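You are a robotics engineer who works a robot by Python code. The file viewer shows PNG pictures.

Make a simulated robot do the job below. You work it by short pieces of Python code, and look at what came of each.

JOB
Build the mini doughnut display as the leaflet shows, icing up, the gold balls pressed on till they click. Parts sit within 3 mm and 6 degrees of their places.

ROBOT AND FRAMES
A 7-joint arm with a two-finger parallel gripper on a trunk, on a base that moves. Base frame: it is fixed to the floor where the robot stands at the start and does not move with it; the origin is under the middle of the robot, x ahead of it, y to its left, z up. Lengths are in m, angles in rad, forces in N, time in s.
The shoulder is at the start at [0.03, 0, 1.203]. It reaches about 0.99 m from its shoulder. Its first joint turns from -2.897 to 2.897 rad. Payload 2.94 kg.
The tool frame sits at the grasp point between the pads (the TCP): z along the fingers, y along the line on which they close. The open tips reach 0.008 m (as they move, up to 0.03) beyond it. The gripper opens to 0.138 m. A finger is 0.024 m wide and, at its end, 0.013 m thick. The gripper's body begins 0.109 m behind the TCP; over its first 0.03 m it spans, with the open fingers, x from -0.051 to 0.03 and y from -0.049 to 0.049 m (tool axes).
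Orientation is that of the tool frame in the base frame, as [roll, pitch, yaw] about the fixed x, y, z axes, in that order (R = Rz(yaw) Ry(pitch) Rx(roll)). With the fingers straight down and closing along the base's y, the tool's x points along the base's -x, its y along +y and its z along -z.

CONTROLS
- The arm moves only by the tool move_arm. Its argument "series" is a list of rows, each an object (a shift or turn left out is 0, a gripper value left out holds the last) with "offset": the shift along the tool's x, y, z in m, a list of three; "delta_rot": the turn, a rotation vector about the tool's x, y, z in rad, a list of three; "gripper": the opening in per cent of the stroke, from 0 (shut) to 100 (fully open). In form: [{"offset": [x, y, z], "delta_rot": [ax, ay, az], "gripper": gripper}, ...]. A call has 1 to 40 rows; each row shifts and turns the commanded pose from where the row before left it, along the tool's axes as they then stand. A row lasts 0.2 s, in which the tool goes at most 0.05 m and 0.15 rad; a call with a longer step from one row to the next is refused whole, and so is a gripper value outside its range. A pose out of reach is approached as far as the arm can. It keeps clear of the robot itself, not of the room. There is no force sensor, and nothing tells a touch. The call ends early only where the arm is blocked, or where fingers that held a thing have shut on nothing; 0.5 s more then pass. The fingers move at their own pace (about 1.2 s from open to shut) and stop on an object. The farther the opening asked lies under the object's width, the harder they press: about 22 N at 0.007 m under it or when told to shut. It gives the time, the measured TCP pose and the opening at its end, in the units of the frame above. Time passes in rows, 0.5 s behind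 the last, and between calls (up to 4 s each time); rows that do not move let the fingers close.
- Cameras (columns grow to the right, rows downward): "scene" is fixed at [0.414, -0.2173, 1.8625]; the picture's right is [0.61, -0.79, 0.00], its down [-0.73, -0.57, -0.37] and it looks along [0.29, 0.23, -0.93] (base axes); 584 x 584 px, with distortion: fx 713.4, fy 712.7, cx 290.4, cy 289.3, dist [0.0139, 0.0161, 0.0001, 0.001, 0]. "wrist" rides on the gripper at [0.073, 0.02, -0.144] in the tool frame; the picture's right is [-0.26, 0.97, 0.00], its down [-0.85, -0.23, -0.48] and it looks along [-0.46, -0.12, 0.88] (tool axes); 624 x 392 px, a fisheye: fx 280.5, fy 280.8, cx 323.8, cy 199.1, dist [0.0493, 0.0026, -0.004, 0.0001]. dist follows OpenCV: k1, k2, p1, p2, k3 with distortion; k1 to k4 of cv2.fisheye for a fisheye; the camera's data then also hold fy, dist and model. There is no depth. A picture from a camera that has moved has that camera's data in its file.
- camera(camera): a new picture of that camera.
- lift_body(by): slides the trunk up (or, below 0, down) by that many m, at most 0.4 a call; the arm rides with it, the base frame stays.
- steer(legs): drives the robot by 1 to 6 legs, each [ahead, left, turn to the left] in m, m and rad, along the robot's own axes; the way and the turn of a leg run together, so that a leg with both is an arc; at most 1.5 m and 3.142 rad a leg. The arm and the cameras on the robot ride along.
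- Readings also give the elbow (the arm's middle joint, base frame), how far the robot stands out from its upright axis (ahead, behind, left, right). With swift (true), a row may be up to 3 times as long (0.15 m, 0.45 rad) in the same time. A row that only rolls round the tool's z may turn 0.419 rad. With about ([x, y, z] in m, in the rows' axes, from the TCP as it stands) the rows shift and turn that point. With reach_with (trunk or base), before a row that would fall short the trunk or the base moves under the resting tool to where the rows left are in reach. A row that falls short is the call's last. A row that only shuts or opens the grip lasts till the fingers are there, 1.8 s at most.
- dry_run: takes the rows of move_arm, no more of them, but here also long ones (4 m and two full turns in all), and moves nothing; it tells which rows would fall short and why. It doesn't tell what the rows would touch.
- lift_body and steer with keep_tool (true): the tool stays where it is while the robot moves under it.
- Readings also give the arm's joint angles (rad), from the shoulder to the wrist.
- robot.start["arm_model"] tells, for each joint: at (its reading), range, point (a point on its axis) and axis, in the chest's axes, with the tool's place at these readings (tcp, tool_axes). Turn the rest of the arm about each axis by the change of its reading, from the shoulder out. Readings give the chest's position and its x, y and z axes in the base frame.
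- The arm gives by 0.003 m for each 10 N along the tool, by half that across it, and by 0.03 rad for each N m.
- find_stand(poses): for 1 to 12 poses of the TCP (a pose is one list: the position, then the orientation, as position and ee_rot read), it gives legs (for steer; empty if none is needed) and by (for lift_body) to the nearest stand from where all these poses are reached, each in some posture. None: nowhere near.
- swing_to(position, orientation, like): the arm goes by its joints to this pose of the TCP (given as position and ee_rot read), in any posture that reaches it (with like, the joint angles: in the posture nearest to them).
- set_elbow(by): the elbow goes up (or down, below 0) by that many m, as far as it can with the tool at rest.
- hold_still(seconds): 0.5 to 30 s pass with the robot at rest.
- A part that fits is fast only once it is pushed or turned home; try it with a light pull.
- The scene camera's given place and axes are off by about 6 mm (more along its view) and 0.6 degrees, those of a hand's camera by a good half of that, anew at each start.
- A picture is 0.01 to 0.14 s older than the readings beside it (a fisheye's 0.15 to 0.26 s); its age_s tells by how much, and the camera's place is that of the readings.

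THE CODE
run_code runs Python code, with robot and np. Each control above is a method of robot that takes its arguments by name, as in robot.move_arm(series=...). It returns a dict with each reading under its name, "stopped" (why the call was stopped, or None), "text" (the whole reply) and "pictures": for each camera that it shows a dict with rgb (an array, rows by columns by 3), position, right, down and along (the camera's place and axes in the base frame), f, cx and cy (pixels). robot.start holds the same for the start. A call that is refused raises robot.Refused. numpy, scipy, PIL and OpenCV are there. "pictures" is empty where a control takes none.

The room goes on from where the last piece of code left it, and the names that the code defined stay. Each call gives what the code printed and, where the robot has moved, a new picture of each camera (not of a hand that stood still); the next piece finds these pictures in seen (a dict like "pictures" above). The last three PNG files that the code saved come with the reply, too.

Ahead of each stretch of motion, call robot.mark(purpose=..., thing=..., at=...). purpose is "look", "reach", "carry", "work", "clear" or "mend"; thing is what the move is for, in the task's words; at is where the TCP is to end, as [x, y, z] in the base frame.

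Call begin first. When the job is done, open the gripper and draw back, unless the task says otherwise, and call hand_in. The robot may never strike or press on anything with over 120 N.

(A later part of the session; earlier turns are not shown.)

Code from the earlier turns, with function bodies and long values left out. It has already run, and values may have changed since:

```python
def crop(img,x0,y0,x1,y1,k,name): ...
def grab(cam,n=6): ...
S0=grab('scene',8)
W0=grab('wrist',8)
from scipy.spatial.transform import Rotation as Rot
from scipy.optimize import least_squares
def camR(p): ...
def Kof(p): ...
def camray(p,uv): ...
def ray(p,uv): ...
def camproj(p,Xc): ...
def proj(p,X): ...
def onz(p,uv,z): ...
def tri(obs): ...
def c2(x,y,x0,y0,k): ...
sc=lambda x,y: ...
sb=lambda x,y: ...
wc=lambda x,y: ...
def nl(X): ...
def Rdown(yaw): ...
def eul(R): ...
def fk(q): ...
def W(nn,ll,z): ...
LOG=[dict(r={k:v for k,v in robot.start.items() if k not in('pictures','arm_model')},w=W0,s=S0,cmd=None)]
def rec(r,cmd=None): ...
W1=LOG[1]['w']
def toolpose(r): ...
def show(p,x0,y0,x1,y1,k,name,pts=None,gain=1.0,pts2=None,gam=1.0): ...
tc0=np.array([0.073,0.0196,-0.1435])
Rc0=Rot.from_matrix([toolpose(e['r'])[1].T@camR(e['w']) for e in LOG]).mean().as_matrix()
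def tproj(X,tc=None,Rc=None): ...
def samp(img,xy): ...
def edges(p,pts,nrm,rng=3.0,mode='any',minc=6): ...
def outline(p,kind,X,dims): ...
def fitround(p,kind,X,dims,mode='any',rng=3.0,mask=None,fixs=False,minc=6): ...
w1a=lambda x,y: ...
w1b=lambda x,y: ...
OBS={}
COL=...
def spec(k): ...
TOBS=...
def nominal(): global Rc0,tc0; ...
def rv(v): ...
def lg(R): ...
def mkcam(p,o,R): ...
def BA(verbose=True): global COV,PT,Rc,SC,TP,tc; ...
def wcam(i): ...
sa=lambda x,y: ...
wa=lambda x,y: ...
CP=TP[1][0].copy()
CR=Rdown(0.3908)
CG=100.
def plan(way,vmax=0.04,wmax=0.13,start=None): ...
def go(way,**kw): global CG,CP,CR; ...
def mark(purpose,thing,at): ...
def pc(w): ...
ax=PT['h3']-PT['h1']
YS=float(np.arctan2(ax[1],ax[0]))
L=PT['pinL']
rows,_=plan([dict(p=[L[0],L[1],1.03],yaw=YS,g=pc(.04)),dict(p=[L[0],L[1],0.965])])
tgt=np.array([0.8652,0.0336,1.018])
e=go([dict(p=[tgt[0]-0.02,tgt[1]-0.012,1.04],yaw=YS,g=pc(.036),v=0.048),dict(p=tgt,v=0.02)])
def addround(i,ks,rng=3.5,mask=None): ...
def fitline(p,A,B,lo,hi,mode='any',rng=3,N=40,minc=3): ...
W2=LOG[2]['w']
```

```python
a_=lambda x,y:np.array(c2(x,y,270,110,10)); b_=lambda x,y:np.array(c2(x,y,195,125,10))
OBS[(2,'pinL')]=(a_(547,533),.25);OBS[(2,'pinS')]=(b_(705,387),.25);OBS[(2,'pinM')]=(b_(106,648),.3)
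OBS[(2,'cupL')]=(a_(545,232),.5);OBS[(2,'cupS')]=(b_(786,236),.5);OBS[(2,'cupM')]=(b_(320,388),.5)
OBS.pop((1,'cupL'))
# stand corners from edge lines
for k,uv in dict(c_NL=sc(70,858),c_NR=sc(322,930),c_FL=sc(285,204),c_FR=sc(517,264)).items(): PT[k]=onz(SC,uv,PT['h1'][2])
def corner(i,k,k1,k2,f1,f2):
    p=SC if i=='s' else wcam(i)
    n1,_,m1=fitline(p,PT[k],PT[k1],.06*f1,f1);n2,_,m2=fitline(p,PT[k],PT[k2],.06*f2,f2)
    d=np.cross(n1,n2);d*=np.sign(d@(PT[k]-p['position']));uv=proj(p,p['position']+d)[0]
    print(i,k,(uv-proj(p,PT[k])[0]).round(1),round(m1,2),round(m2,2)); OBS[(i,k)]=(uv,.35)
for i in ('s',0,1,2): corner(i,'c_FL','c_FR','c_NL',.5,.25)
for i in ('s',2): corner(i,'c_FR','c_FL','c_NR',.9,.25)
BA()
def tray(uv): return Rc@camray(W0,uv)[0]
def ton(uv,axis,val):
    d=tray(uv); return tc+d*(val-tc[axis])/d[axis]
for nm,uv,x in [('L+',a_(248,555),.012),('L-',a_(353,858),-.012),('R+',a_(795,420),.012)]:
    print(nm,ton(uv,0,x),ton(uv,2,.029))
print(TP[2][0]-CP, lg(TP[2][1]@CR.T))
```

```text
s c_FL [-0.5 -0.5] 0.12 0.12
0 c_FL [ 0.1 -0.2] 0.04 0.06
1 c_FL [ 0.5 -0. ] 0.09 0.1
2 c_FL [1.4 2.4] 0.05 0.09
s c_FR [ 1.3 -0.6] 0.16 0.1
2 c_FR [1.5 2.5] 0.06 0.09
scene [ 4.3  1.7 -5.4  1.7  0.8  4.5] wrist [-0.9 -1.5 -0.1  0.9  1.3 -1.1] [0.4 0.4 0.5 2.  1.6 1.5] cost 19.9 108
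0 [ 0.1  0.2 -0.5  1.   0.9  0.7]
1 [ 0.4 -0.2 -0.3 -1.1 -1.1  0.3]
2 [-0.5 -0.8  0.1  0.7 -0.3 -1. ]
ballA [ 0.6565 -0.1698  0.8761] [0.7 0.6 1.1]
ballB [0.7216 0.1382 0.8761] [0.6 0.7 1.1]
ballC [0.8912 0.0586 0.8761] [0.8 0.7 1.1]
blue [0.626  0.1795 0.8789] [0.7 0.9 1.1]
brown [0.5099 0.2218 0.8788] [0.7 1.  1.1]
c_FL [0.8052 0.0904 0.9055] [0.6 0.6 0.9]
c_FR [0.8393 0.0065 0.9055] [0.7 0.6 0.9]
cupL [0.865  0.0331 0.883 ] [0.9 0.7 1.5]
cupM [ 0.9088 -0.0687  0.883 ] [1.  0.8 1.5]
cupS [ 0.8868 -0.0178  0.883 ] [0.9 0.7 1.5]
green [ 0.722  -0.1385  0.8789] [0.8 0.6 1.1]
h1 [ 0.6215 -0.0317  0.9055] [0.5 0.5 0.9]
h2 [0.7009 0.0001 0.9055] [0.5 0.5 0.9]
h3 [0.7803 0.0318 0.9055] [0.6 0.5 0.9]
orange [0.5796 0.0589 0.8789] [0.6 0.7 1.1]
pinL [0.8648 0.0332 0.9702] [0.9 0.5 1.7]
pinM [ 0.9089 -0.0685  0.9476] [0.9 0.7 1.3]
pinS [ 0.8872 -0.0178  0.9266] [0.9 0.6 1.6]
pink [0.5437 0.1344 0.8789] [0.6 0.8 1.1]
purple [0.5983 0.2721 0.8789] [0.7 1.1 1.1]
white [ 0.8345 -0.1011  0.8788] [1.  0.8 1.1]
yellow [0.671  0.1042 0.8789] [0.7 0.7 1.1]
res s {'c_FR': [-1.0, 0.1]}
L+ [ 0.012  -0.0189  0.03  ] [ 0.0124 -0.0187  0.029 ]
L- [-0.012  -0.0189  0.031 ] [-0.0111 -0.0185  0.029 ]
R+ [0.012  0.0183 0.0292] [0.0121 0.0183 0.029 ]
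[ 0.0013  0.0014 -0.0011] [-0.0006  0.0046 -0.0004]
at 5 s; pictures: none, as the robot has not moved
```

```python
TOBS+=[((.012,-.018,.0298),a_(248,555),.8),((-.012,-.018,.0298),a_(353,858),.8),((.012,.018,.0298),a_(795,420),.6)]
def rebase(i):
    global CP,CR
    CP,CR=TP[i][0].copy(),TP[i][1].copy()
BA(False); rebase(2)
g=np.array([*(PT['pinL'][:2]+PT['cupL'][:2])/2,0.968]); print(g)
e=go([dict(p=g+[0,0,.012],yaw=YS,g=pc(.024),v=.02),dict(p=g,v=.012),dict(g=0)])
show(e['w'],260,110,400,250,7,'a.png',proj(wcam(3),np.array(list(PT.values()))),gam=.8)
```

```text
scene [ 4.3  1.9 -5.6  1.7  0.7  4.7] wrist [-0.9 -1.5  0.1  1.   1.3 -1.3] [0.4 0.4 0.5 2.  1.6 1.5] cost 22.4 114
res s {'c_FR': [-1.0, 0.1]}
res tool {4: [1.1, -0.2], 5: [1.0, 0.5]}
[0.8649 0.0333 0.968 ]
LOG 3
time: 6.2
position: [0.8623, 0.0332, 0.9671]
ee_rot: [-3.137, 0.006, -2.761]
gripper_width: 0.0099
joint angles: [0.183, 0.871, 0.152, 1.309, -0.147, 0.965, 0.009]
elbow: [0.5763, -0.0776, 1.4097]
joints allow a turn about the tool's z of: [3.491, -3.491]
trunk travel left (down, up): [-0.423, 0.031]
robot x, y, heading: [0.2583, -0.1555, 0.39]
stands out: [0.683, 0.283, 0.283, 0.283]
chest position: [0.2572, -0.1556, 1.202]
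chest axes: [[0.9245, 0.3811, 0.0], [-0.3811, 0.9245, 0.0], [0.0, 0.0, 1.0]]
rows 4 stopped None cmd [0.8649 0.0333 0.968 ] err mm [-2.6 -0.1 -0.9] cam-err mm [-2.6 -0.1 -1.5] rot err mrad [-2.  -7.3 -0.4]
at 6 s; pictures: scene, wrist, a.png
```

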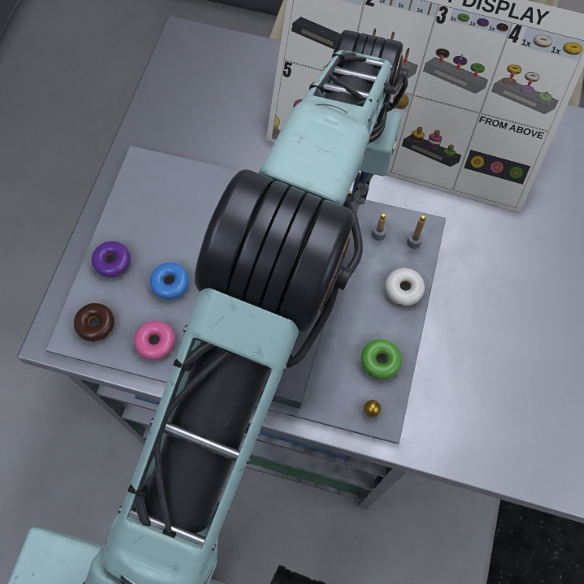

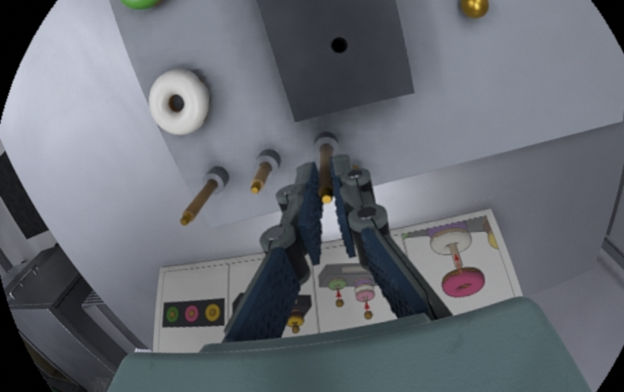

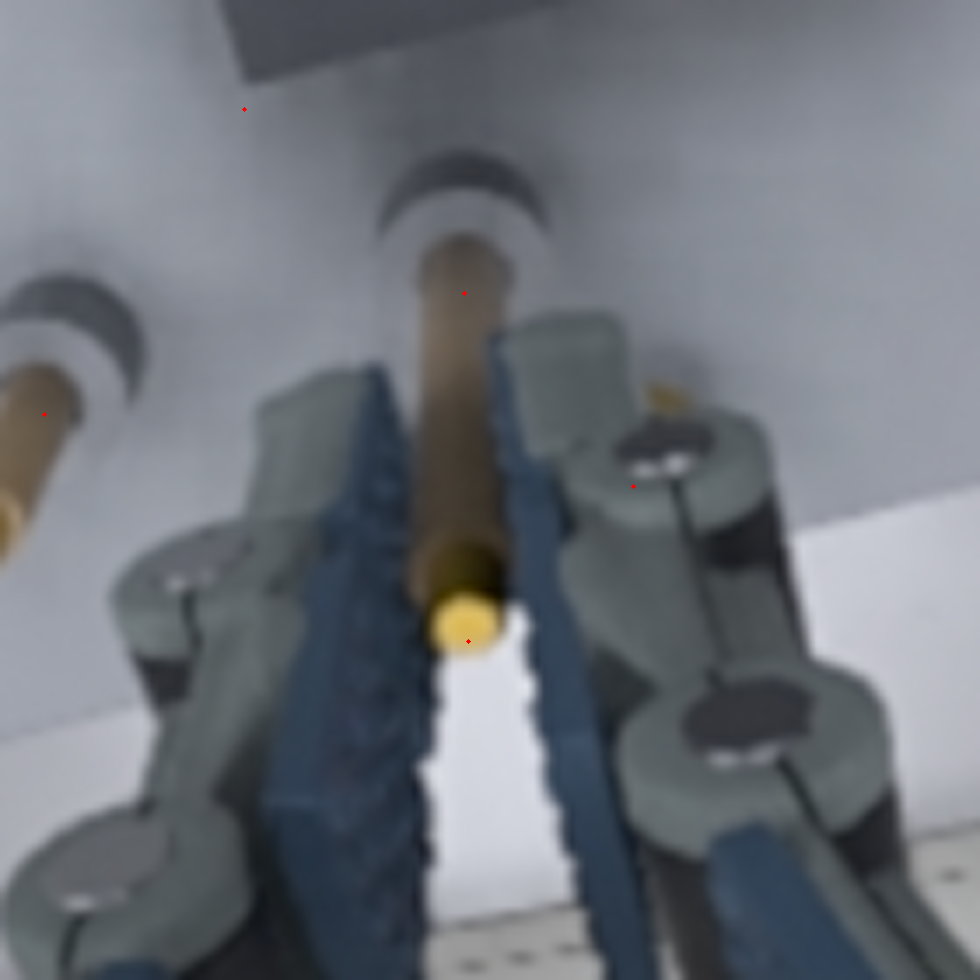

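```python
W3=LOG[3]['w']
addround(3,['h3','ballB','white'],rng=5)
def corner(i,k,k1,k2,f1,f2,rng=3):
    p=SC if i=='s' else wcam(i)
    n1,_,m1=fitline(p,PT[k],PT[k1],.06*f1,f1,rng=rng);n2,_,m2=fitline(p,PT[k],PT[k2],.06*f2,f2,rng=rng)
    d=np.cross(n1,n2);d*=np.sign(d@(PT[k]-p['position']));uv=proj(p,p['position']+d)[0]
    print(i,k,(uv-proj(p,PT[k])[0]).round(1),round(m1,2),round(m2,2)); OBS[(i,k)]=(uv,.35)
corner(3,'c_FL','c_FR','c_NL',.5,.25,5);corner(3,'c_FR','c_FL','c_NR',.9,.25,5)
for i,e in enumerate(LOG):
    p,R=toolpose(e['r']); w=e['w']
    pf,Rf=fk(e['r']['joint angles']); C=np.array(e['r']['chest axes']).T
    print(i,p,C@pf+e['r']['chest position'],lg(R@Rdown(YS).T)*1e3,lg(C@Rf@Rdown(YS).T)*1e3,lg(camR(w)@Rc0.T@Rdown(YS).T)*1e3)
print(np.abs(seen['wrist']['rgb']-W3['f32']).max(), np.abs(grab('wrist',1)['f32']-W3['f32']).max())
show(W3,170,125,350,235,7,'a.png',proj(wcam(3),np.array(list(PT.values()))),gam=.8)
```

```text
3 h3 [-2.4 -0.1  0. ] 5.39 72 0.09
3 ballB [-2.7  0.7  0. ] 11.69 37 0.09
3 white [-2.  -0.3  0. ] 28.93 57 0.14
3 c_FL [ 0.9 -2.6] 0.08 0.07
3 c_FR [ 0.2 -2.8] 0.12 0.1
0 [ 0.3819 -0.095   1.1345] [ 0.3837 -0.0959  1.1325] [  -0.2049   -2.0886 -381.4028] [  -0.2328   -0.297  -381.313 ] [   0.632    -1.2387 -379.0664]
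1 [ 0.6471 -0.098   1.1346] [ 0.6471 -0.0982  1.1338] [ 0.9257 -0.703  10.5979] [-0.3717 -0.6331  9.4627] [-0.4756 -1.073  10.4112]
2 [0.867  0.0358 1.0168] [0.8662 0.0358 1.0163] [-1.3105  4.8615  0.5961] [-0.6636  5.4199  0.054 ] [-0.5713  4.2357 -1.555 ]
3 [0.8623 0.0332 0.9671] [0.8643 0.0333 0.9667] [-2.0337 -7.2771 -0.4162] [-2.2053 -8.4615 -0.2948] [-0.9127 -8.6698 -0.0357]
13.75 13.0
at 6 s; pictures: a.png
```

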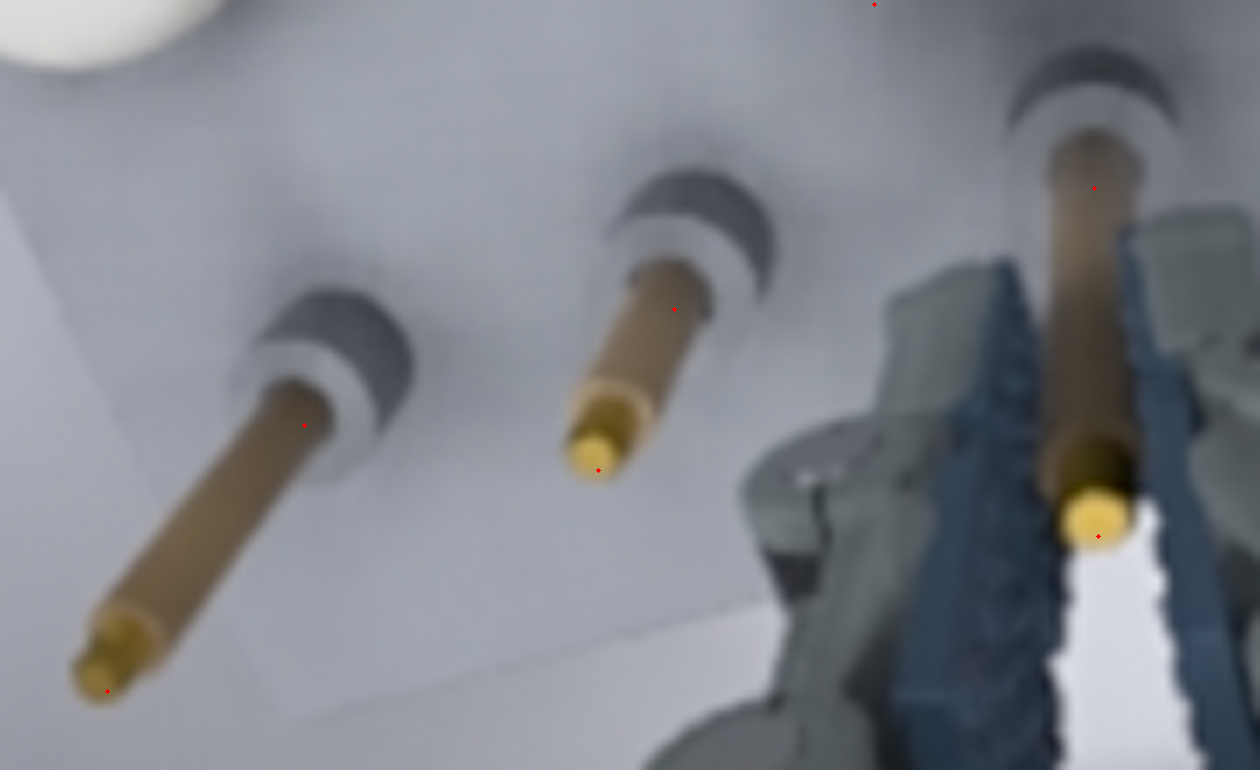

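```python
a_=lambda x,y:np.array(c2(x,y,170,125,7))
OBS[(3,'pinS')]=(a_(594,456),.25);OBS[(3,'pinM')]=(a_(101,680),.35)
OBS[(3,'cupL')]=(a_(1096,170),.5);OBS[(3,'cupS')]=(a_(670,297),.5);OBS[(3,'cupM')]=(a_(298,413),.5)
def fkpose(r):
    pf,Rf=fk(r['joint angles']); C=np.array(r['chest axes']).T; C=Rot.from_matrix(C).as_matrix()
    return C@pf+r['chest position'],Rot.from_matrix(C@Rf).as_matrix()
SP=.0008;SR=.0012
def BA(verbose=True):
    global PT,tc,Rc,SC,TP,COV,FKB
    nominal()
    names=sorted({k for _,k in OBS}); ims=sorted({i for i,_ in OBS if i!='s'})
    X0={k:PT[k].copy() for k in names}
    Rs=camR(S0); base={i:toolpose(LOG[i]['r']) for i in ims}; cR={i:camR(LOG[i]['w']) for i in ims}; FK={i:fkpose(LOG[i]['r']) for i in ims}
    byim={i:[k for ii,k in OBS if ii==i] for i in ims+['s']}
    def un(v):
        v=v*1e-3
        tp={i:(base[i][0]+v[12+6*a:15+6*a],rv(v[15+6*a:18+6*a])@base[i][1]) for a,i in enumerate(ims)}
        o=12+6*len(ims); pt={k:X0[k]+v[o+3*a:o+3*a+3] for a,k in enumerate(names)}
        return S0['position']+v[0:3],rv(v[3:6])@Rs,tc0+v[6:9],rv(v[9:12])@Rc0,tp,pt
    def f(v,det=False):
        so,sR,tc_,Rc_,tp,pt=un(v); out=[v[0:3]/5,v[3:6]/8,v[6:9]/2.5,v[9:12]/5,v[-3:]/1.];D={}
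        for i in ims+['s']:
            if i=='s': o,R,p=so,sR,S0
            else:
                t,Rt=tp[i];o=t+Rt@tc_;R=Rt@Rc_;p=W0
                out+=[(t-base[i][0])/SP,lg(Rt@base[i][1].T)/SR,(t+Rt@tc0-LOG[i]['w']['position'])/SP,lg(Rt@Rc0@cR[i].T)/SR,(t-FK[i][0]-v[-3:]*1e-3)/.001,lg(Rt@FK[i][1].T)/.0015]
            ks=byim[i]; q=camproj(p,(np.array([pt[k] for k in ks])-o)@R)-np.array([OBS[(i,k)][0] for k in ks])
            out.append((q/np.array([OBS[(i,k)][1] for k in ks])[:,None]).ravel()); D[i]=dict(zip(ks,q))
        q=np.array([tproj(X,tc_,Rc_)[0]-uv for X,uv,sg in TOBS]);D['tool']=dict(enumerate(q));out.append((q/np.array([t[2] for t in TOBS])[:,None]).ravel())
        for grp,sg in ((['h1','h2','h3']+[k for k in names if k.startswith('c_')],.00005),(['ballA','ballB','ballC'],.0001),([k for k in COL],.0004),([k for k in names if k.startswith('cup')],.0001)):
            if len(grp)>1: z=np.array([pt[k][2] for k in grp]);out.append((z-z.mean())/sg)
        out.append((pt['h1']+pt['h3']-2*pt['h2'])/.0001); out.append([(pt['pinL']+pt['pinS']-2*pt['pinM'])[2]/.0002])
        return D if det else np.concatenate(out)
    o=least_squares(f,np.zeros(15+6*len(ims)+3*len(names)),loss='soft_l1',f_scale=2)
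    so,sR,tc,Rc,tp,pt=un(o.x); TP.update(tp); SC=mkcam(S0,so,sR); PT={**PT,**pt}; FKB=o.x[-3:]*1e-3
    COV=np.linalg.inv(o.jac.T@o.jac); sd=np.sqrt(np.diag(COV))
    print('scene',o.x[:6].round(1),'wrist',o.x[6:12].round(1),sd[6:12].round(1),'cost',round(o.cost,1),len(o.fun)-len(o.x),'fkb',o.x[-3:].round(1))
    if verbose:
        for a,i in enumerate(ims): print(i,o.x[12+6*a:18+6*a].round(1),TP[i][0],(lg(TP[i][1]@Rdown(YS).T)*1e3).round(1))
        for a,k in enumerate(names): print(k,PT[k],sd[12+6*len(ims)+3*a:][:3].round(1))
    for i,d in f(o.x,True).items():
        bad={k:q.round(1).tolist() for k,q in d.items() if np.abs(q).max()>.7}
        if bad: print('res',i,bad)
BA()
t,R=TP[3]
print('pin in tool',R.T@(PT['pinL']-t), ton(a_(1096,518),2,(R.T@(PT['pinL']-t))[2]),'cup in tool',R.T@(PT['cupL']-t))
```

```text
scene [ 4.4  1.5 -7.   2.3  0.6  5.4] wrist [-0.6 -1.5  0.1  0.7  0.7 -2.1] [0.4 0.4 0.5 1.8 1.5 1.4] cost 27.6 165 fkb [-0.5 -0.   0.6]
0 [ 0.2  0.  -0.7  0.7  1.   0.5] [ 0.3821 -0.095   1.1338] [   0.3   -1.  -380.9]
1 [ 0.2 -0.2 -0.4 -1.2 -0.3 -0. ] [ 0.6473 -0.0982  1.1342] [-0.2 -1.  10.6]
2 [-1.3 -0.8  0.6  0.4  0.3 -1. ] [0.8657 0.035  1.0174] [-0.9  5.2 -0.4]
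3 [ 1.3  0.  -0.4  0.3 -0.9  0.1] [0.8636 0.0332 0.9667] [-1.8 -8.1 -0.3]
ballA [ 0.6562 -0.1693  0.8772] [0.7 0.6 1. ]
ballB [0.7208 0.138  0.8772] [0.6 0.6 1. ]
ballC [0.8901 0.0587 0.8772] [0.7 0.5 1. ]
blue [0.6255 0.1791 0.8797] [0.7 0.8 1.1]
brown [0.5096 0.2212 0.8795] [0.7 0.9 1.1]
c_FL [0.8044 0.0903 0.9064] [0.6 0.5 0.8]
c_FR [0.8383 0.0067 0.9064] [0.6 0.5 0.8]
cupL [0.8638 0.0332 0.8842] [0.7 0.6 1.3]
cupM [ 0.9077 -0.0684  0.8842] [0.9 0.6 1.3]
cupS [ 0.8859 -0.0177  0.8842] [0.8 0.6 1.3]
green [ 0.7215 -0.1381  0.8797] [0.7 0.6 1.1]
h1 [ 0.6211 -0.0317  0.9064] [0.5 0.5 0.8]
h2 [0.7003 0.0001 0.9064] [0.5 0.4 0.8]
h3 [0.7795 0.0318 0.9064] [0.5 0.4 0.8]
orange [0.5793 0.0587 0.8797] [0.6 0.6 1.1]
pinL [0.8641 0.0334 0.9702] [0.8 0.5 1.4]
pinM [ 0.9078 -0.068   0.9487] [0.8 0.6 1. ]
pinS [ 0.8864 -0.0177  0.9273] [0.8 0.5 1.3]
pink [0.5435 0.1341 0.8796] [0.6 0.8 1.1]
purple [0.5979 0.2715 0.8797] [0.7 1.  1.1]
white [ 0.8339 -0.1006  0.8796] [0.8 0.7 1.1]
yellow [0.6705 0.1041 0.8797] [0.7 0.7 1.1]
res s {'c_FR': [-1.1, 0.1]}
res tool {4: [1.1, -0.2], 5: [1.0, 0.4]}
pin in tool [-0.0005 -0.0001 -0.0034] [-0.0005 -0.0005 -0.0034] cup in tool [0.0004 0.0003 0.0826]
at 6 s; pictures: none, as the robot has not moved
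```

```python
rebase(3)
h=PT['h2']; zb=0.101
mark('carry','long post',[h[0],h[1],h[2]+zb-0.022])
p0=CP.copy()
e=go([dict(p=p0+[0,0,.026],v=.013),dict(p=p0+[-.004,-.001,.062],yaw=YS),dict(p=p0+[-.035,-.007,.08]),dict(p=[h[0]+.012,h[1]+.002,p0[2]+.08],v=.045),dict(p=[h[0],h[1],h[2]+zb+.028],v=.02),dict(p=[h[0],h[1],h[2]+zb+.007],v=.011)])
def hand(i,pts): 
    t,R=TP[i] if i in TP else toolpose(LOG[i]['r']); return np.atleast_2d(pts)@R.T+t
show(e['w'],285,105,365,215,9,'a.png',gam=.7)
```

```text
LOG 4
time: 8.6
position: [0.7001, -0.0004, 1.0147]
ee_rot: [3.139, -0.006, -2.763]
gripper_width: 0.0099
joint angles: [0.206, 0.419, 0.171, 1.974, -0.098, 0.761, 0.035]
elbow: [0.457, -0.1047, 1.5181]
joints allow a turn about the tool's z of: [4.014, -3.84]
trunk travel left (down, up): [-0.423, 0.031]
robot x, y, heading: [0.2583, -0.1555, 0.39]
stands out: [0.52, 0.283, 0.283, 0.283]
chest position: [0.2571, -0.1556, 1.2021]
chest axes: [[0.9245, 0.3811, 0.0001], [-0.3811, 0.9245, 0.0], [-0.0001, 0.0, 1.0]]
rows 10 stopped None cmd [0.7003 0.0001 1.0144] err mm [-0.2 -0.5  0.3] cam-err mm [ 1.4 -0.5  0.4] rot err mrad [ 0.2  6.5 -2.4]
at 9 s; pictures: scene, wrist, a.png
```

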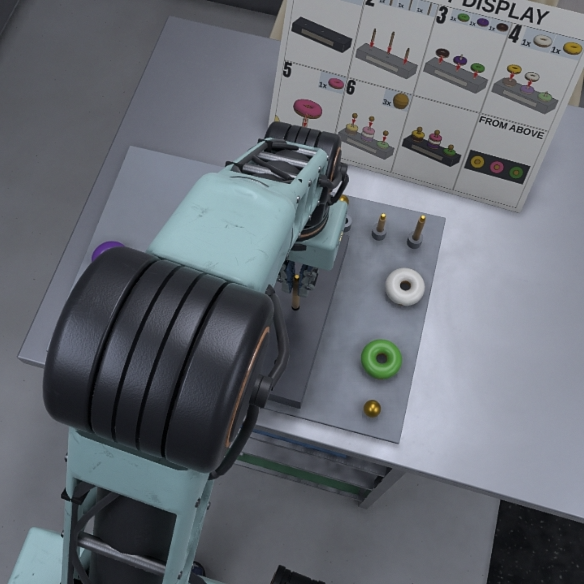

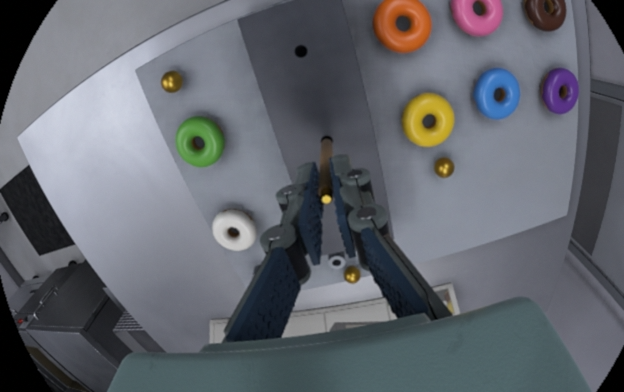

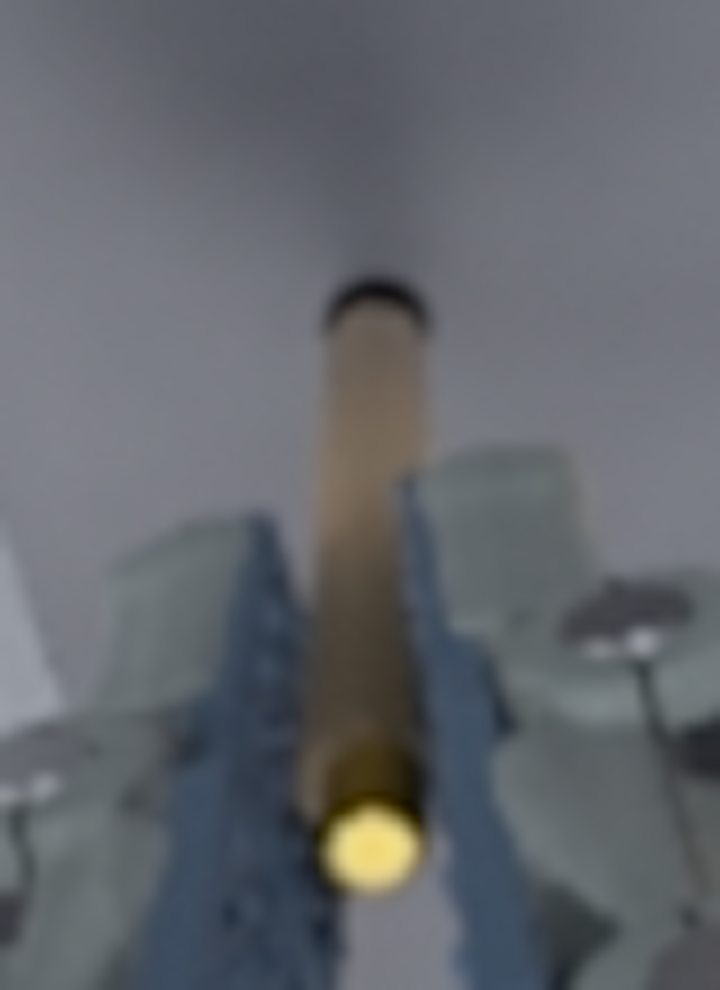

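```python
addround(4,['h1','ballA','ballB','ballC','green','yellow','blue','purple','orange'],rng=4)
BA()
p=wcam(4);t,R=TP[4]
qh=proj(p,PT['h2'])[0]
fh=fitround(p,'circle',PT['h2'],[.0052],'dark',rng=1.5,mask=lambda E:E[:,1]<qh[1]-0.5,fixs=True); print('hole',fh['X']-PT['h2'],fh['n'])
B=hand(4,[0,0,zb])[0]; qb=proj(p,B)[0]
fb=fitround(p,'circle',B,[.005],'bright',rng=2,mask=lambda E:E[:,1]<qb[1]-1.5,fixs=True); print('foot',fb['X']-PT['h2'],R.T@(fb['X']-t),fb['n'])
def postaxis(p,A,B,lo,hi,r=.005,mode=(-1,0,1)):
    """offsets (m) of the post's axis sideways to the view, at lo and hi"""
    o=p['position'];d=(B-A)/np.linalg.norm(B-A);sd=np.cross(d,A-o);sd/=np.linalg.norm(sd)
    ts=np.linspace(lo,hi,12);ss=np.linspace(-2*r,2*r,81);res=[]
    for tt in ts:
        X=A+(B-A)*tt; v=samp(p['f32'],proj(p,X+ss[:,None]*sd))@-np.array(mode,float); v=v-np.linspace(v[:8].mean(),v[-8:].mean(),81); v=np.clip(v-.2*v.max(),0,.5*v.max())
        res.append((v*ss).sum()/v.sum())
    return sd,np.array(res)*1e3
print(postaxis(p,hand(4,[0,0,0])[0],B,.75,.97))
S4=mkcam(LOG[4]['s'],SC['position'],camR(SC))
print(postaxis(S4,hand(4,[0,0,0])[0],B,.45,.97)); print('tool axis foot - hole',B-PT['h2'])
show(p,305,120,350,165,16,'a.png',outline(p,'circle',PT['h2'],[.0055])[0],pts2=outline(p,'circle',B,[.005])[0],gam=.7)
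show(S4,270,265,320,320,14,'b.png',outline(S4,'circle',PT['h2'],[.0055])[0][::2],pts2=np.vstack([outline(S4,'circle',B,[.005])[0][::2],proj(S4,hand(4,[-.0005,-.0005,-.0034]))]),gam=.7)
```

```text
4 h1 [-0.1  0.5  0. ] 5.22 72 0.05
4 ballA [-0.5  1.6  0. ] 11.48 72 0.08
4 ballB [-1.4 -1.4  0. ] 11.46 72 0.1
4 ballC [-3.4 -1.   0. ] 11.42 59 0.11
4 green [-1.3  1.9  0. ] 28.2 68 0.11
4 yellow [-0.6 -1.1  0. ] 28.16 72 0.11
4 blue [ 0.1 -2.2  0. ] 28.14 67 0.13
4 purple [ 0.4 -3.1  0. ] 27.67 66 0.11
4 orange [ 0.8 -0.4  0. ] 28.08 56 0.07
scene [ 4.8  3.1 -6.6  0.3  1.2  5.4] wrist [-0.6 -1.3  0.1  1.5  1.3 -2.4] [0.4 0.3 0.5 1.7 1.4 1.3] cost 40.8 195 fkb [-0.5  0.2  0.6]
0 [ 0.1  0.  -0.9  0.6  1.4  0.4] [ 0.382  -0.095   1.1336] [   0.1   -0.6 -381. ]
1 [ 0.3 -0.1 -0.8 -1.4 -0.1 -0.2] [ 0.6474 -0.0981  1.1338] [-0.5 -0.8 10.4]
2 [-1.2 -0.8  0.3  0.3  0.5 -1. ] [0.8658 0.035  1.0171] [-1.   5.3 -0.5]
3 [ 1.4  0.  -0.8  0.2 -0.8  0.1] [0.8637 0.0332 0.9663] [-1.8 -8.  -0.3]
4 [ 0.1 -0.2  1.9  0.5 -1.2  0.3] [ 0.7002 -0.0006  1.0166] [ 0.7  5.3 -2.1]
ballA [ 0.6564 -0.1696  0.876 ] [0.6 0.6 0.9]
ballB [0.7208 0.1381 0.876 ] [0.5 0.5 0.9]
ballC [0.8904 0.0586 0.876 ] [0.7 0.5 0.9]
blue [0.6256 0.1791 0.8783] [0.6 0.8 1. ]
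brown [0.5096 0.2213 0.8782] [0.6 0.9 1. ]
c_FL [0.8045 0.0904 0.9055] [0.5 0.5 0.8]
c_FR [0.8386 0.0066 0.9055] [0.6 0.5 0.8]
cupL [0.864  0.0331 0.8835] [0.7 0.5 1.3]
cupM [ 0.908  -0.0686  0.8835] [0.9 0.6 1.3]
cupS [ 0.8861 -0.0178  0.8834] [0.8 0.5 1.3]
green [ 0.7219 -0.1382  0.8783] [0.7 0.5 1. ]
h1 [ 0.6212 -0.0317  0.9055] [0.4 0.4 0.8]
h2 [0.7004 0.     0.9055] [0.4 0.4 0.8]
h3 [0.7796 0.0317 0.9055] [0.5 0.4 0.8]
orange [0.5795 0.0588 0.8783] [0.5 0.5 1. ]
pinL [0.8643 0.0334 0.9696] [0.8 0.4 1.4]
pinM [ 0.9081 -0.0681  0.9482] [0.8 0.6 1. ]
pinS [ 0.8866 -0.0177  0.9268] [0.8 0.5 1.3]
pink [0.5435 0.1342 0.8783] [0.6 0.7 1. ]
purple [0.5979 0.2716 0.8783] [0.6 1.  1. ]
white [ 0.8342 -0.101   0.8783] [0.8 0.7 1. ]
yellow [0.6707 0.1041 0.8784] [0.6 0.6 1. ]
res s {'c_FR': [-1.0, 0.1]}
res tool {4: [1.1, -0.3], 5: [1.0, 0.4]}
hole [-0.0002  0.0001  0.    ] 33
foot [-0.0004 -0.0001  0.0101] [-0.0005  0.0003  0.101 ] 21
(array([ 0.1336, -0.991 , -0.0014]), array([-0.0779, -0.0889, -0.1174, -0.1735, -0.2253, -0.2813, -0.3028, -0.3001, -0.3217, -0.3223, -0.3131, -0.3166]))
(array([ 0.5976, -0.8018, -0.0037]), array([-1.2097, -1.2746, -1.3822, -1.2185, -0.5163,  0.1157,  0.2252,  0.2304,  0.197 ,  0.2589,  0.271 ,  0.276 ]))
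tool axis foot - hole [-0.0007 -0.0006  0.0101]
at 9 s; pictures: a.png, b.png
```

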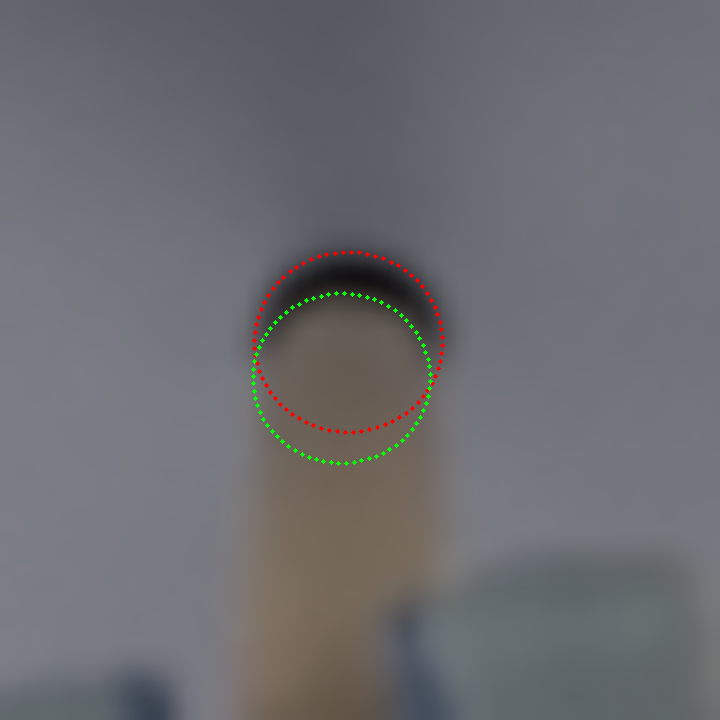

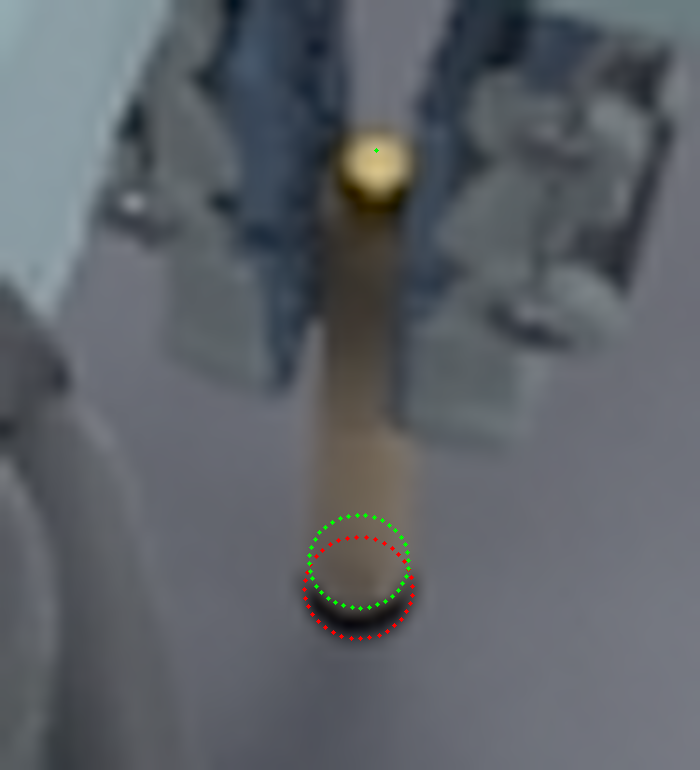

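```python
print(fkpose(LOG[4]['r'])[0])
p0=CP.copy()
mark('work','long post',p0+[0,0,-.03])
e=go([dict(p=p0+[.0001,.0001,-.018],v=.0045)])
def pinpx(i,X=(-.0005,-.0005,-.0034)):
    p=wcam(i); f=fitround(p,'circle',hand(i,X)[0],[.0034],'bright',rng=4); return f['uv'],f['r'],f['n']
print(pinpx(3),pinpx(4),pinpx(5))
show(e['w'],285,105,365,215,9,'a.png',gam=.7);show(e['s'],270,265,320,320,14,'b.png',gam=.7)
```

```text
[ 0.7006 -0.0021  1.0141]
LOG 5
time: 10.0
position: [0.7015, -0.0013, 0.9967]
ee_rot: [3.139, -0.006, -2.763]
gripper_width: 0.0099
joint angles: [0.201, 0.452, 0.166, 1.983, -0.105, 0.717, 0.04]
elbow: [0.4707, -0.1037, 1.5088]
joints allow a turn about the tool's z of: [4.014, -3.84]
trunk travel left (down, up): [-0.423, 0.031]
robot x, y, heading: [0.2583, -0.1555, 0.39]
stands out: [0.521, 0.283, 0.283, 0.283]
chest position: [0.2572, -0.1556, 1.202]
chest axes: [[0.9245, 0.3811, 0.0], [-0.3811, 0.9245, 0.0], [0.0, 0.0, 1.0]]
rows 5 stopped None cmd [0.7004 0.0002 0.9964] err mm [ 1.1 -1.5  0.3] cam-err mm [ 0.5 -1.4  2.7] rot err mrad [ 0.2  6.5 -2.4]
(array([326.043 , 198.9711]), np.float64(0.0025090064959636194), 48) (array([325.8695, 198.926 ]), np.float64(0.002611617969957241), 72) (array([325.8145, 198.3414]), np.float64(0.002647660940521584), 72)
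at 10 s; pictures: scene, wrist, a.png, b.png
```

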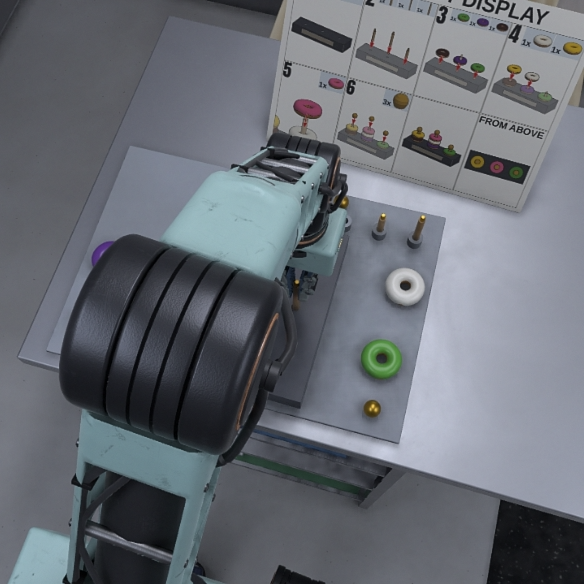

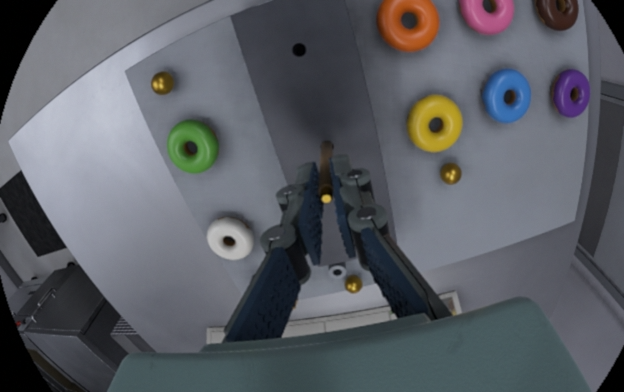

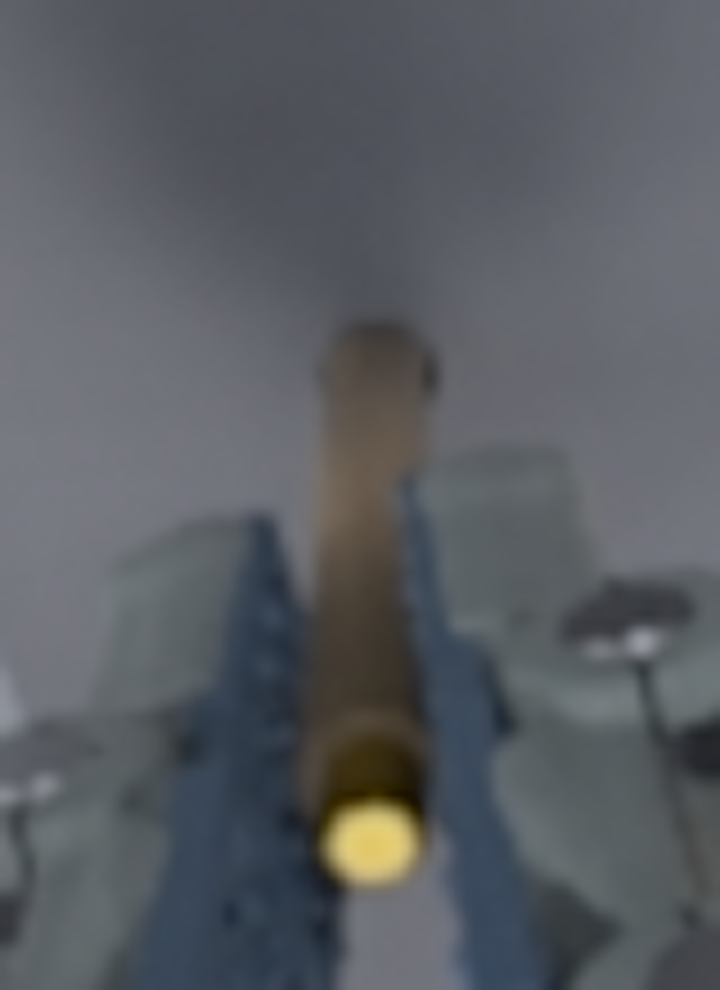

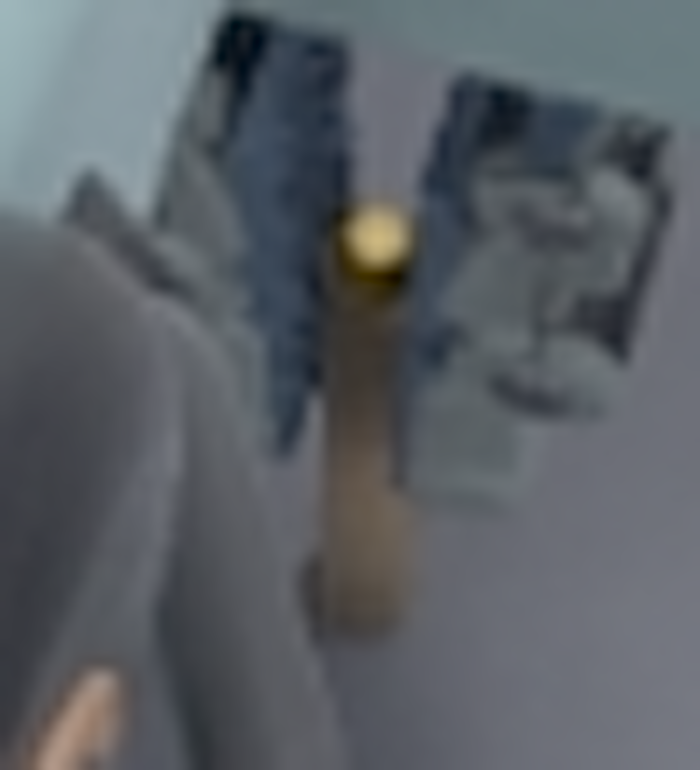

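```python
def locate(i,ks,rng=4,extra=None):
    """hand pose of picture i from the known places, without a full adjustment"""
    r=LOG[i]['r']; b=toolpose(r); F=fkpose(r); cR=camR(LOG[i]['w'])
    if i not in TP: TP[i]=((b[0]+F[0]+FKB+LOG[i]['w']['position']-b[1]@tc0)/3,b[1])
    addround(i,ks,rng)
    if extra: extra()
    kk=[k for ii,k in OBS if ii==i]
    def f(v):
        t=b[0]+v[:3]*1e-3;Rt=rv(v[3:]*1e-3)@b[1]
        q=camproj(W0,(np.array([PT[k] for k in kk])-t-Rt@tc)@(Rt@Rc))-np.array([OBS[(i,k)][0] for k in kk])
        return np.r_[(t-b[0])/SP,lg(Rt@b[1].T)/SR,(t+Rt@tc0-LOG[i]['w']['position'])/SP,lg(Rt@Rc0@cR.T)/SR,(t-F[0]-FKB)/.001,lg(Rt@F[1].T)/.0015,(q/np.array([OBS[(i,k)][1] for k in kk])[:,None]).ravel()]
    o=least_squares(f,np.zeros(6),loss='soft_l1',f_scale=2); TP[i]=(b[0]+o.x[:3]*1e-3,rv(o.x[3:]*1e-3)@b[1])
    c=LOG[i]['cmd']
    print('located',i,TP[i][0],'vs cmd mm',((TP[i][0]-c[0])*1e3).round(1),'mrad',(lg(TP[i][1]@c[1].T)*1e3).round(1),'vs reading',o.x[:3].round(1),'fk-cmd',((F[0]+FKB-c[0])*1e3).round(1),'cost',round(o.cost,1))
KS=['h1','ballA','ballB','ballC','green','yellow','blue','purple']
locate(5,KS)
p0=CP.copy()
e=go([dict(p=p0+[.0005,.0005,-.017],v=.006)])
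locate(6,KS)
print(pinpx(5),pinpx(6))
show(e['w'],285,105,365,215,9,'a.png',gam=.7)
```

```text
5 h1 [-0.1 -0.7  0. ] 5.3 72 0.06
5 ballA [-0.1 -1.2  0. ] 11.62 72 0.07
5 ballB [-0.2 -0.8  0. ] 11.71 69 0.09
5 ballC [-0.9 -0.9  0. ] 11.66 60 0.13
5 green [-0.1 -0.5  0. ] 28.65 67 0.14
5 yellow [-0.2 -0.6  0. ] 28.57 72 0.13
5 blue [ 0.1 -0.8  0. ] 28.57 66 0.15
5 purple [-0.  -0.7  0. ] 28.01 67 0.09
located 5 [ 0.7008 -0.0008  0.9976] vs cmd mm [ 0.4 -1.   1.2] mrad [ 2.4  5.  -2.1] vs reading [-0.7  0.5  0.9] fk-cmd [ 0.6 -1.1  1.3] cost 7.5
LOG 6
time: 10.9
position: [0.7005, -0.0006, 0.9833]
ee_rot: [3.139, -0.004, -2.763]
gripper_width: 0.0099
joint angles: [0.215, 0.487, 0.188, 1.988, -0.134, 0.682, 0.068]
elbow: [0.4805, -0.1016, 1.5078]
joints allow a turn about the tool's z of: [4.014, -3.84]
trunk travel left (down, up): [-0.423, 0.031]
robot x, y, heading: [0.2583, -0.1555, 0.39]
stands out: [0.521, 0.283, 0.283, 0.283]
chest position: [0.2567, -0.1557, 1.2022]
chest axes: [[0.9245, 0.3811, 0.0005], [-0.3811, 0.9245, -0.0001], [-0.0005, -0.0002, 1.0]]
rows 3 stopped None cmd [0.7009 0.0007 0.9794] err mm [-0.4 -1.3  3.9] cam-err mm [ 0.8 -1.8  3.8] rot err mrad [ 0.9  4.7 -2.4]
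6 h1 [-0.  -0.5  0. ] 5.28 72 0.05
6 ballA [-0.8  0.9  0. ] 11.49 72 0.07
6 ballB [-0.6 -2.2  0. ] 11.49 70 0.08
6 ballC [-3.2 -2.   0. ] 11.61 58 0.14
6 green [-1.6  0.9  0. ] 28.29 68 0.12
6 yellow [-0.3 -1.7  0. ] 28.28 71 0.1
6 blue [ 0.5 -2.4  0. ] 28.3 66 0.15
6 purple [ 0.9 -2.7  0. ] 27.79 66 0.13
located 6 [0.7006 0.0004 0.985 ] vs cmd mm [-0.3 -0.3  5.7] mrad [ 1.1  3.6 -0.9] vs reading [0.1 1.  1.7] fk-cmd [-0.5 -0.   2.9] cost 14.8
(array([325.8149, 198.3414]), np.float64(0.002648943435865075), 72) (array([326.065, 198.443]), np.float64(0.0026095412091830263), 72)
at 11 s; pictures: scene, wrist, a.png
```

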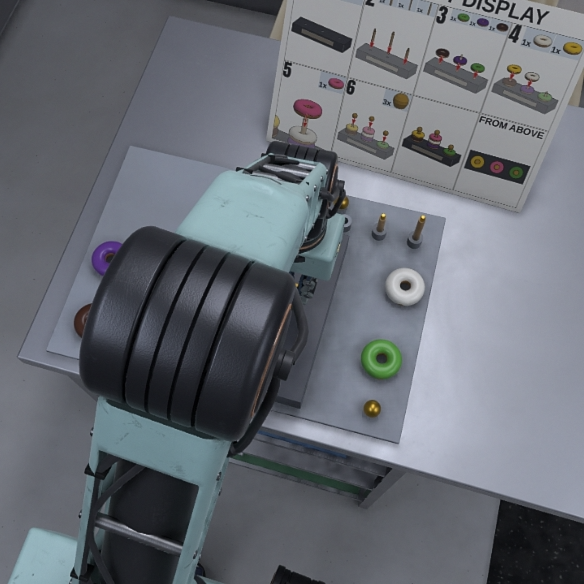

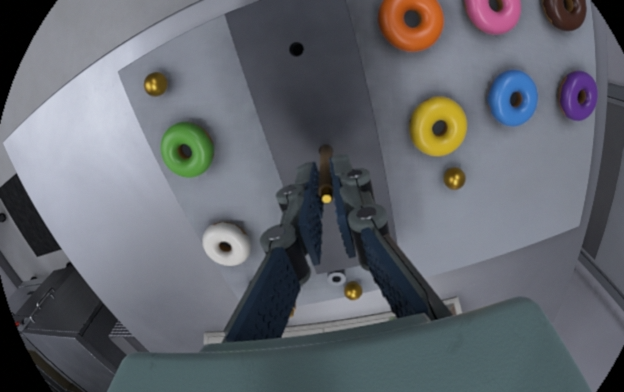

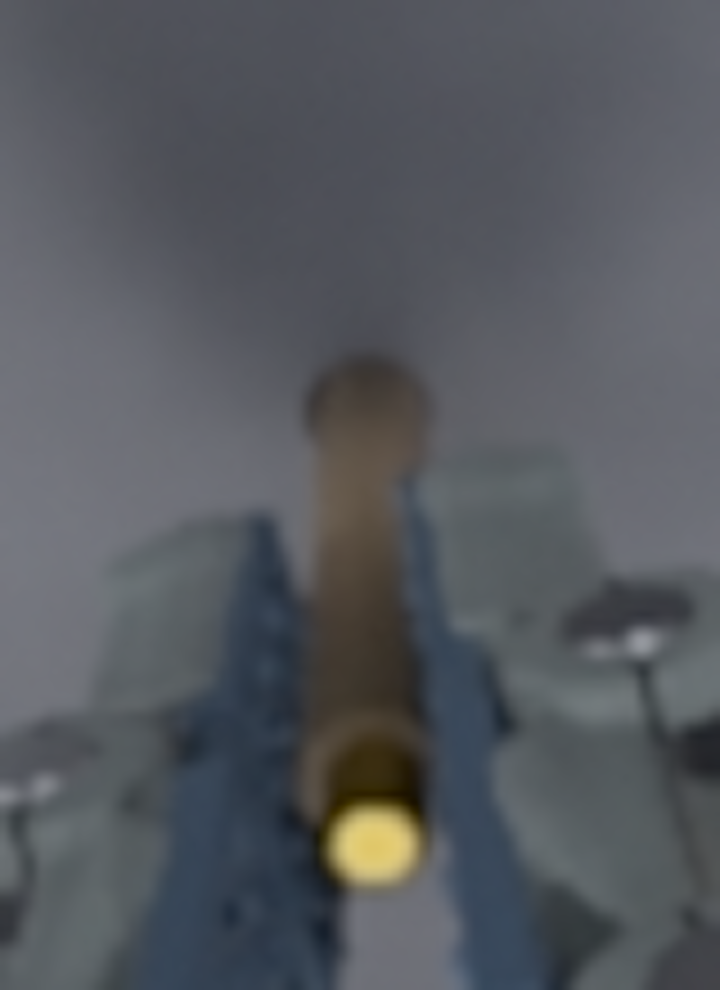

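```python
show(S0,395,118,470,175,16,'a.png',gain=1.5,gam=.8)
show(S0,485,55,565,120,14,'b.png',gain=1.5,gam=.8)
show(S0,350,20,425,85,14,'c.png',gain=1.5,gam=.8)
```

```text
at 11 s; pictures: a.png, b.png, c.png
```

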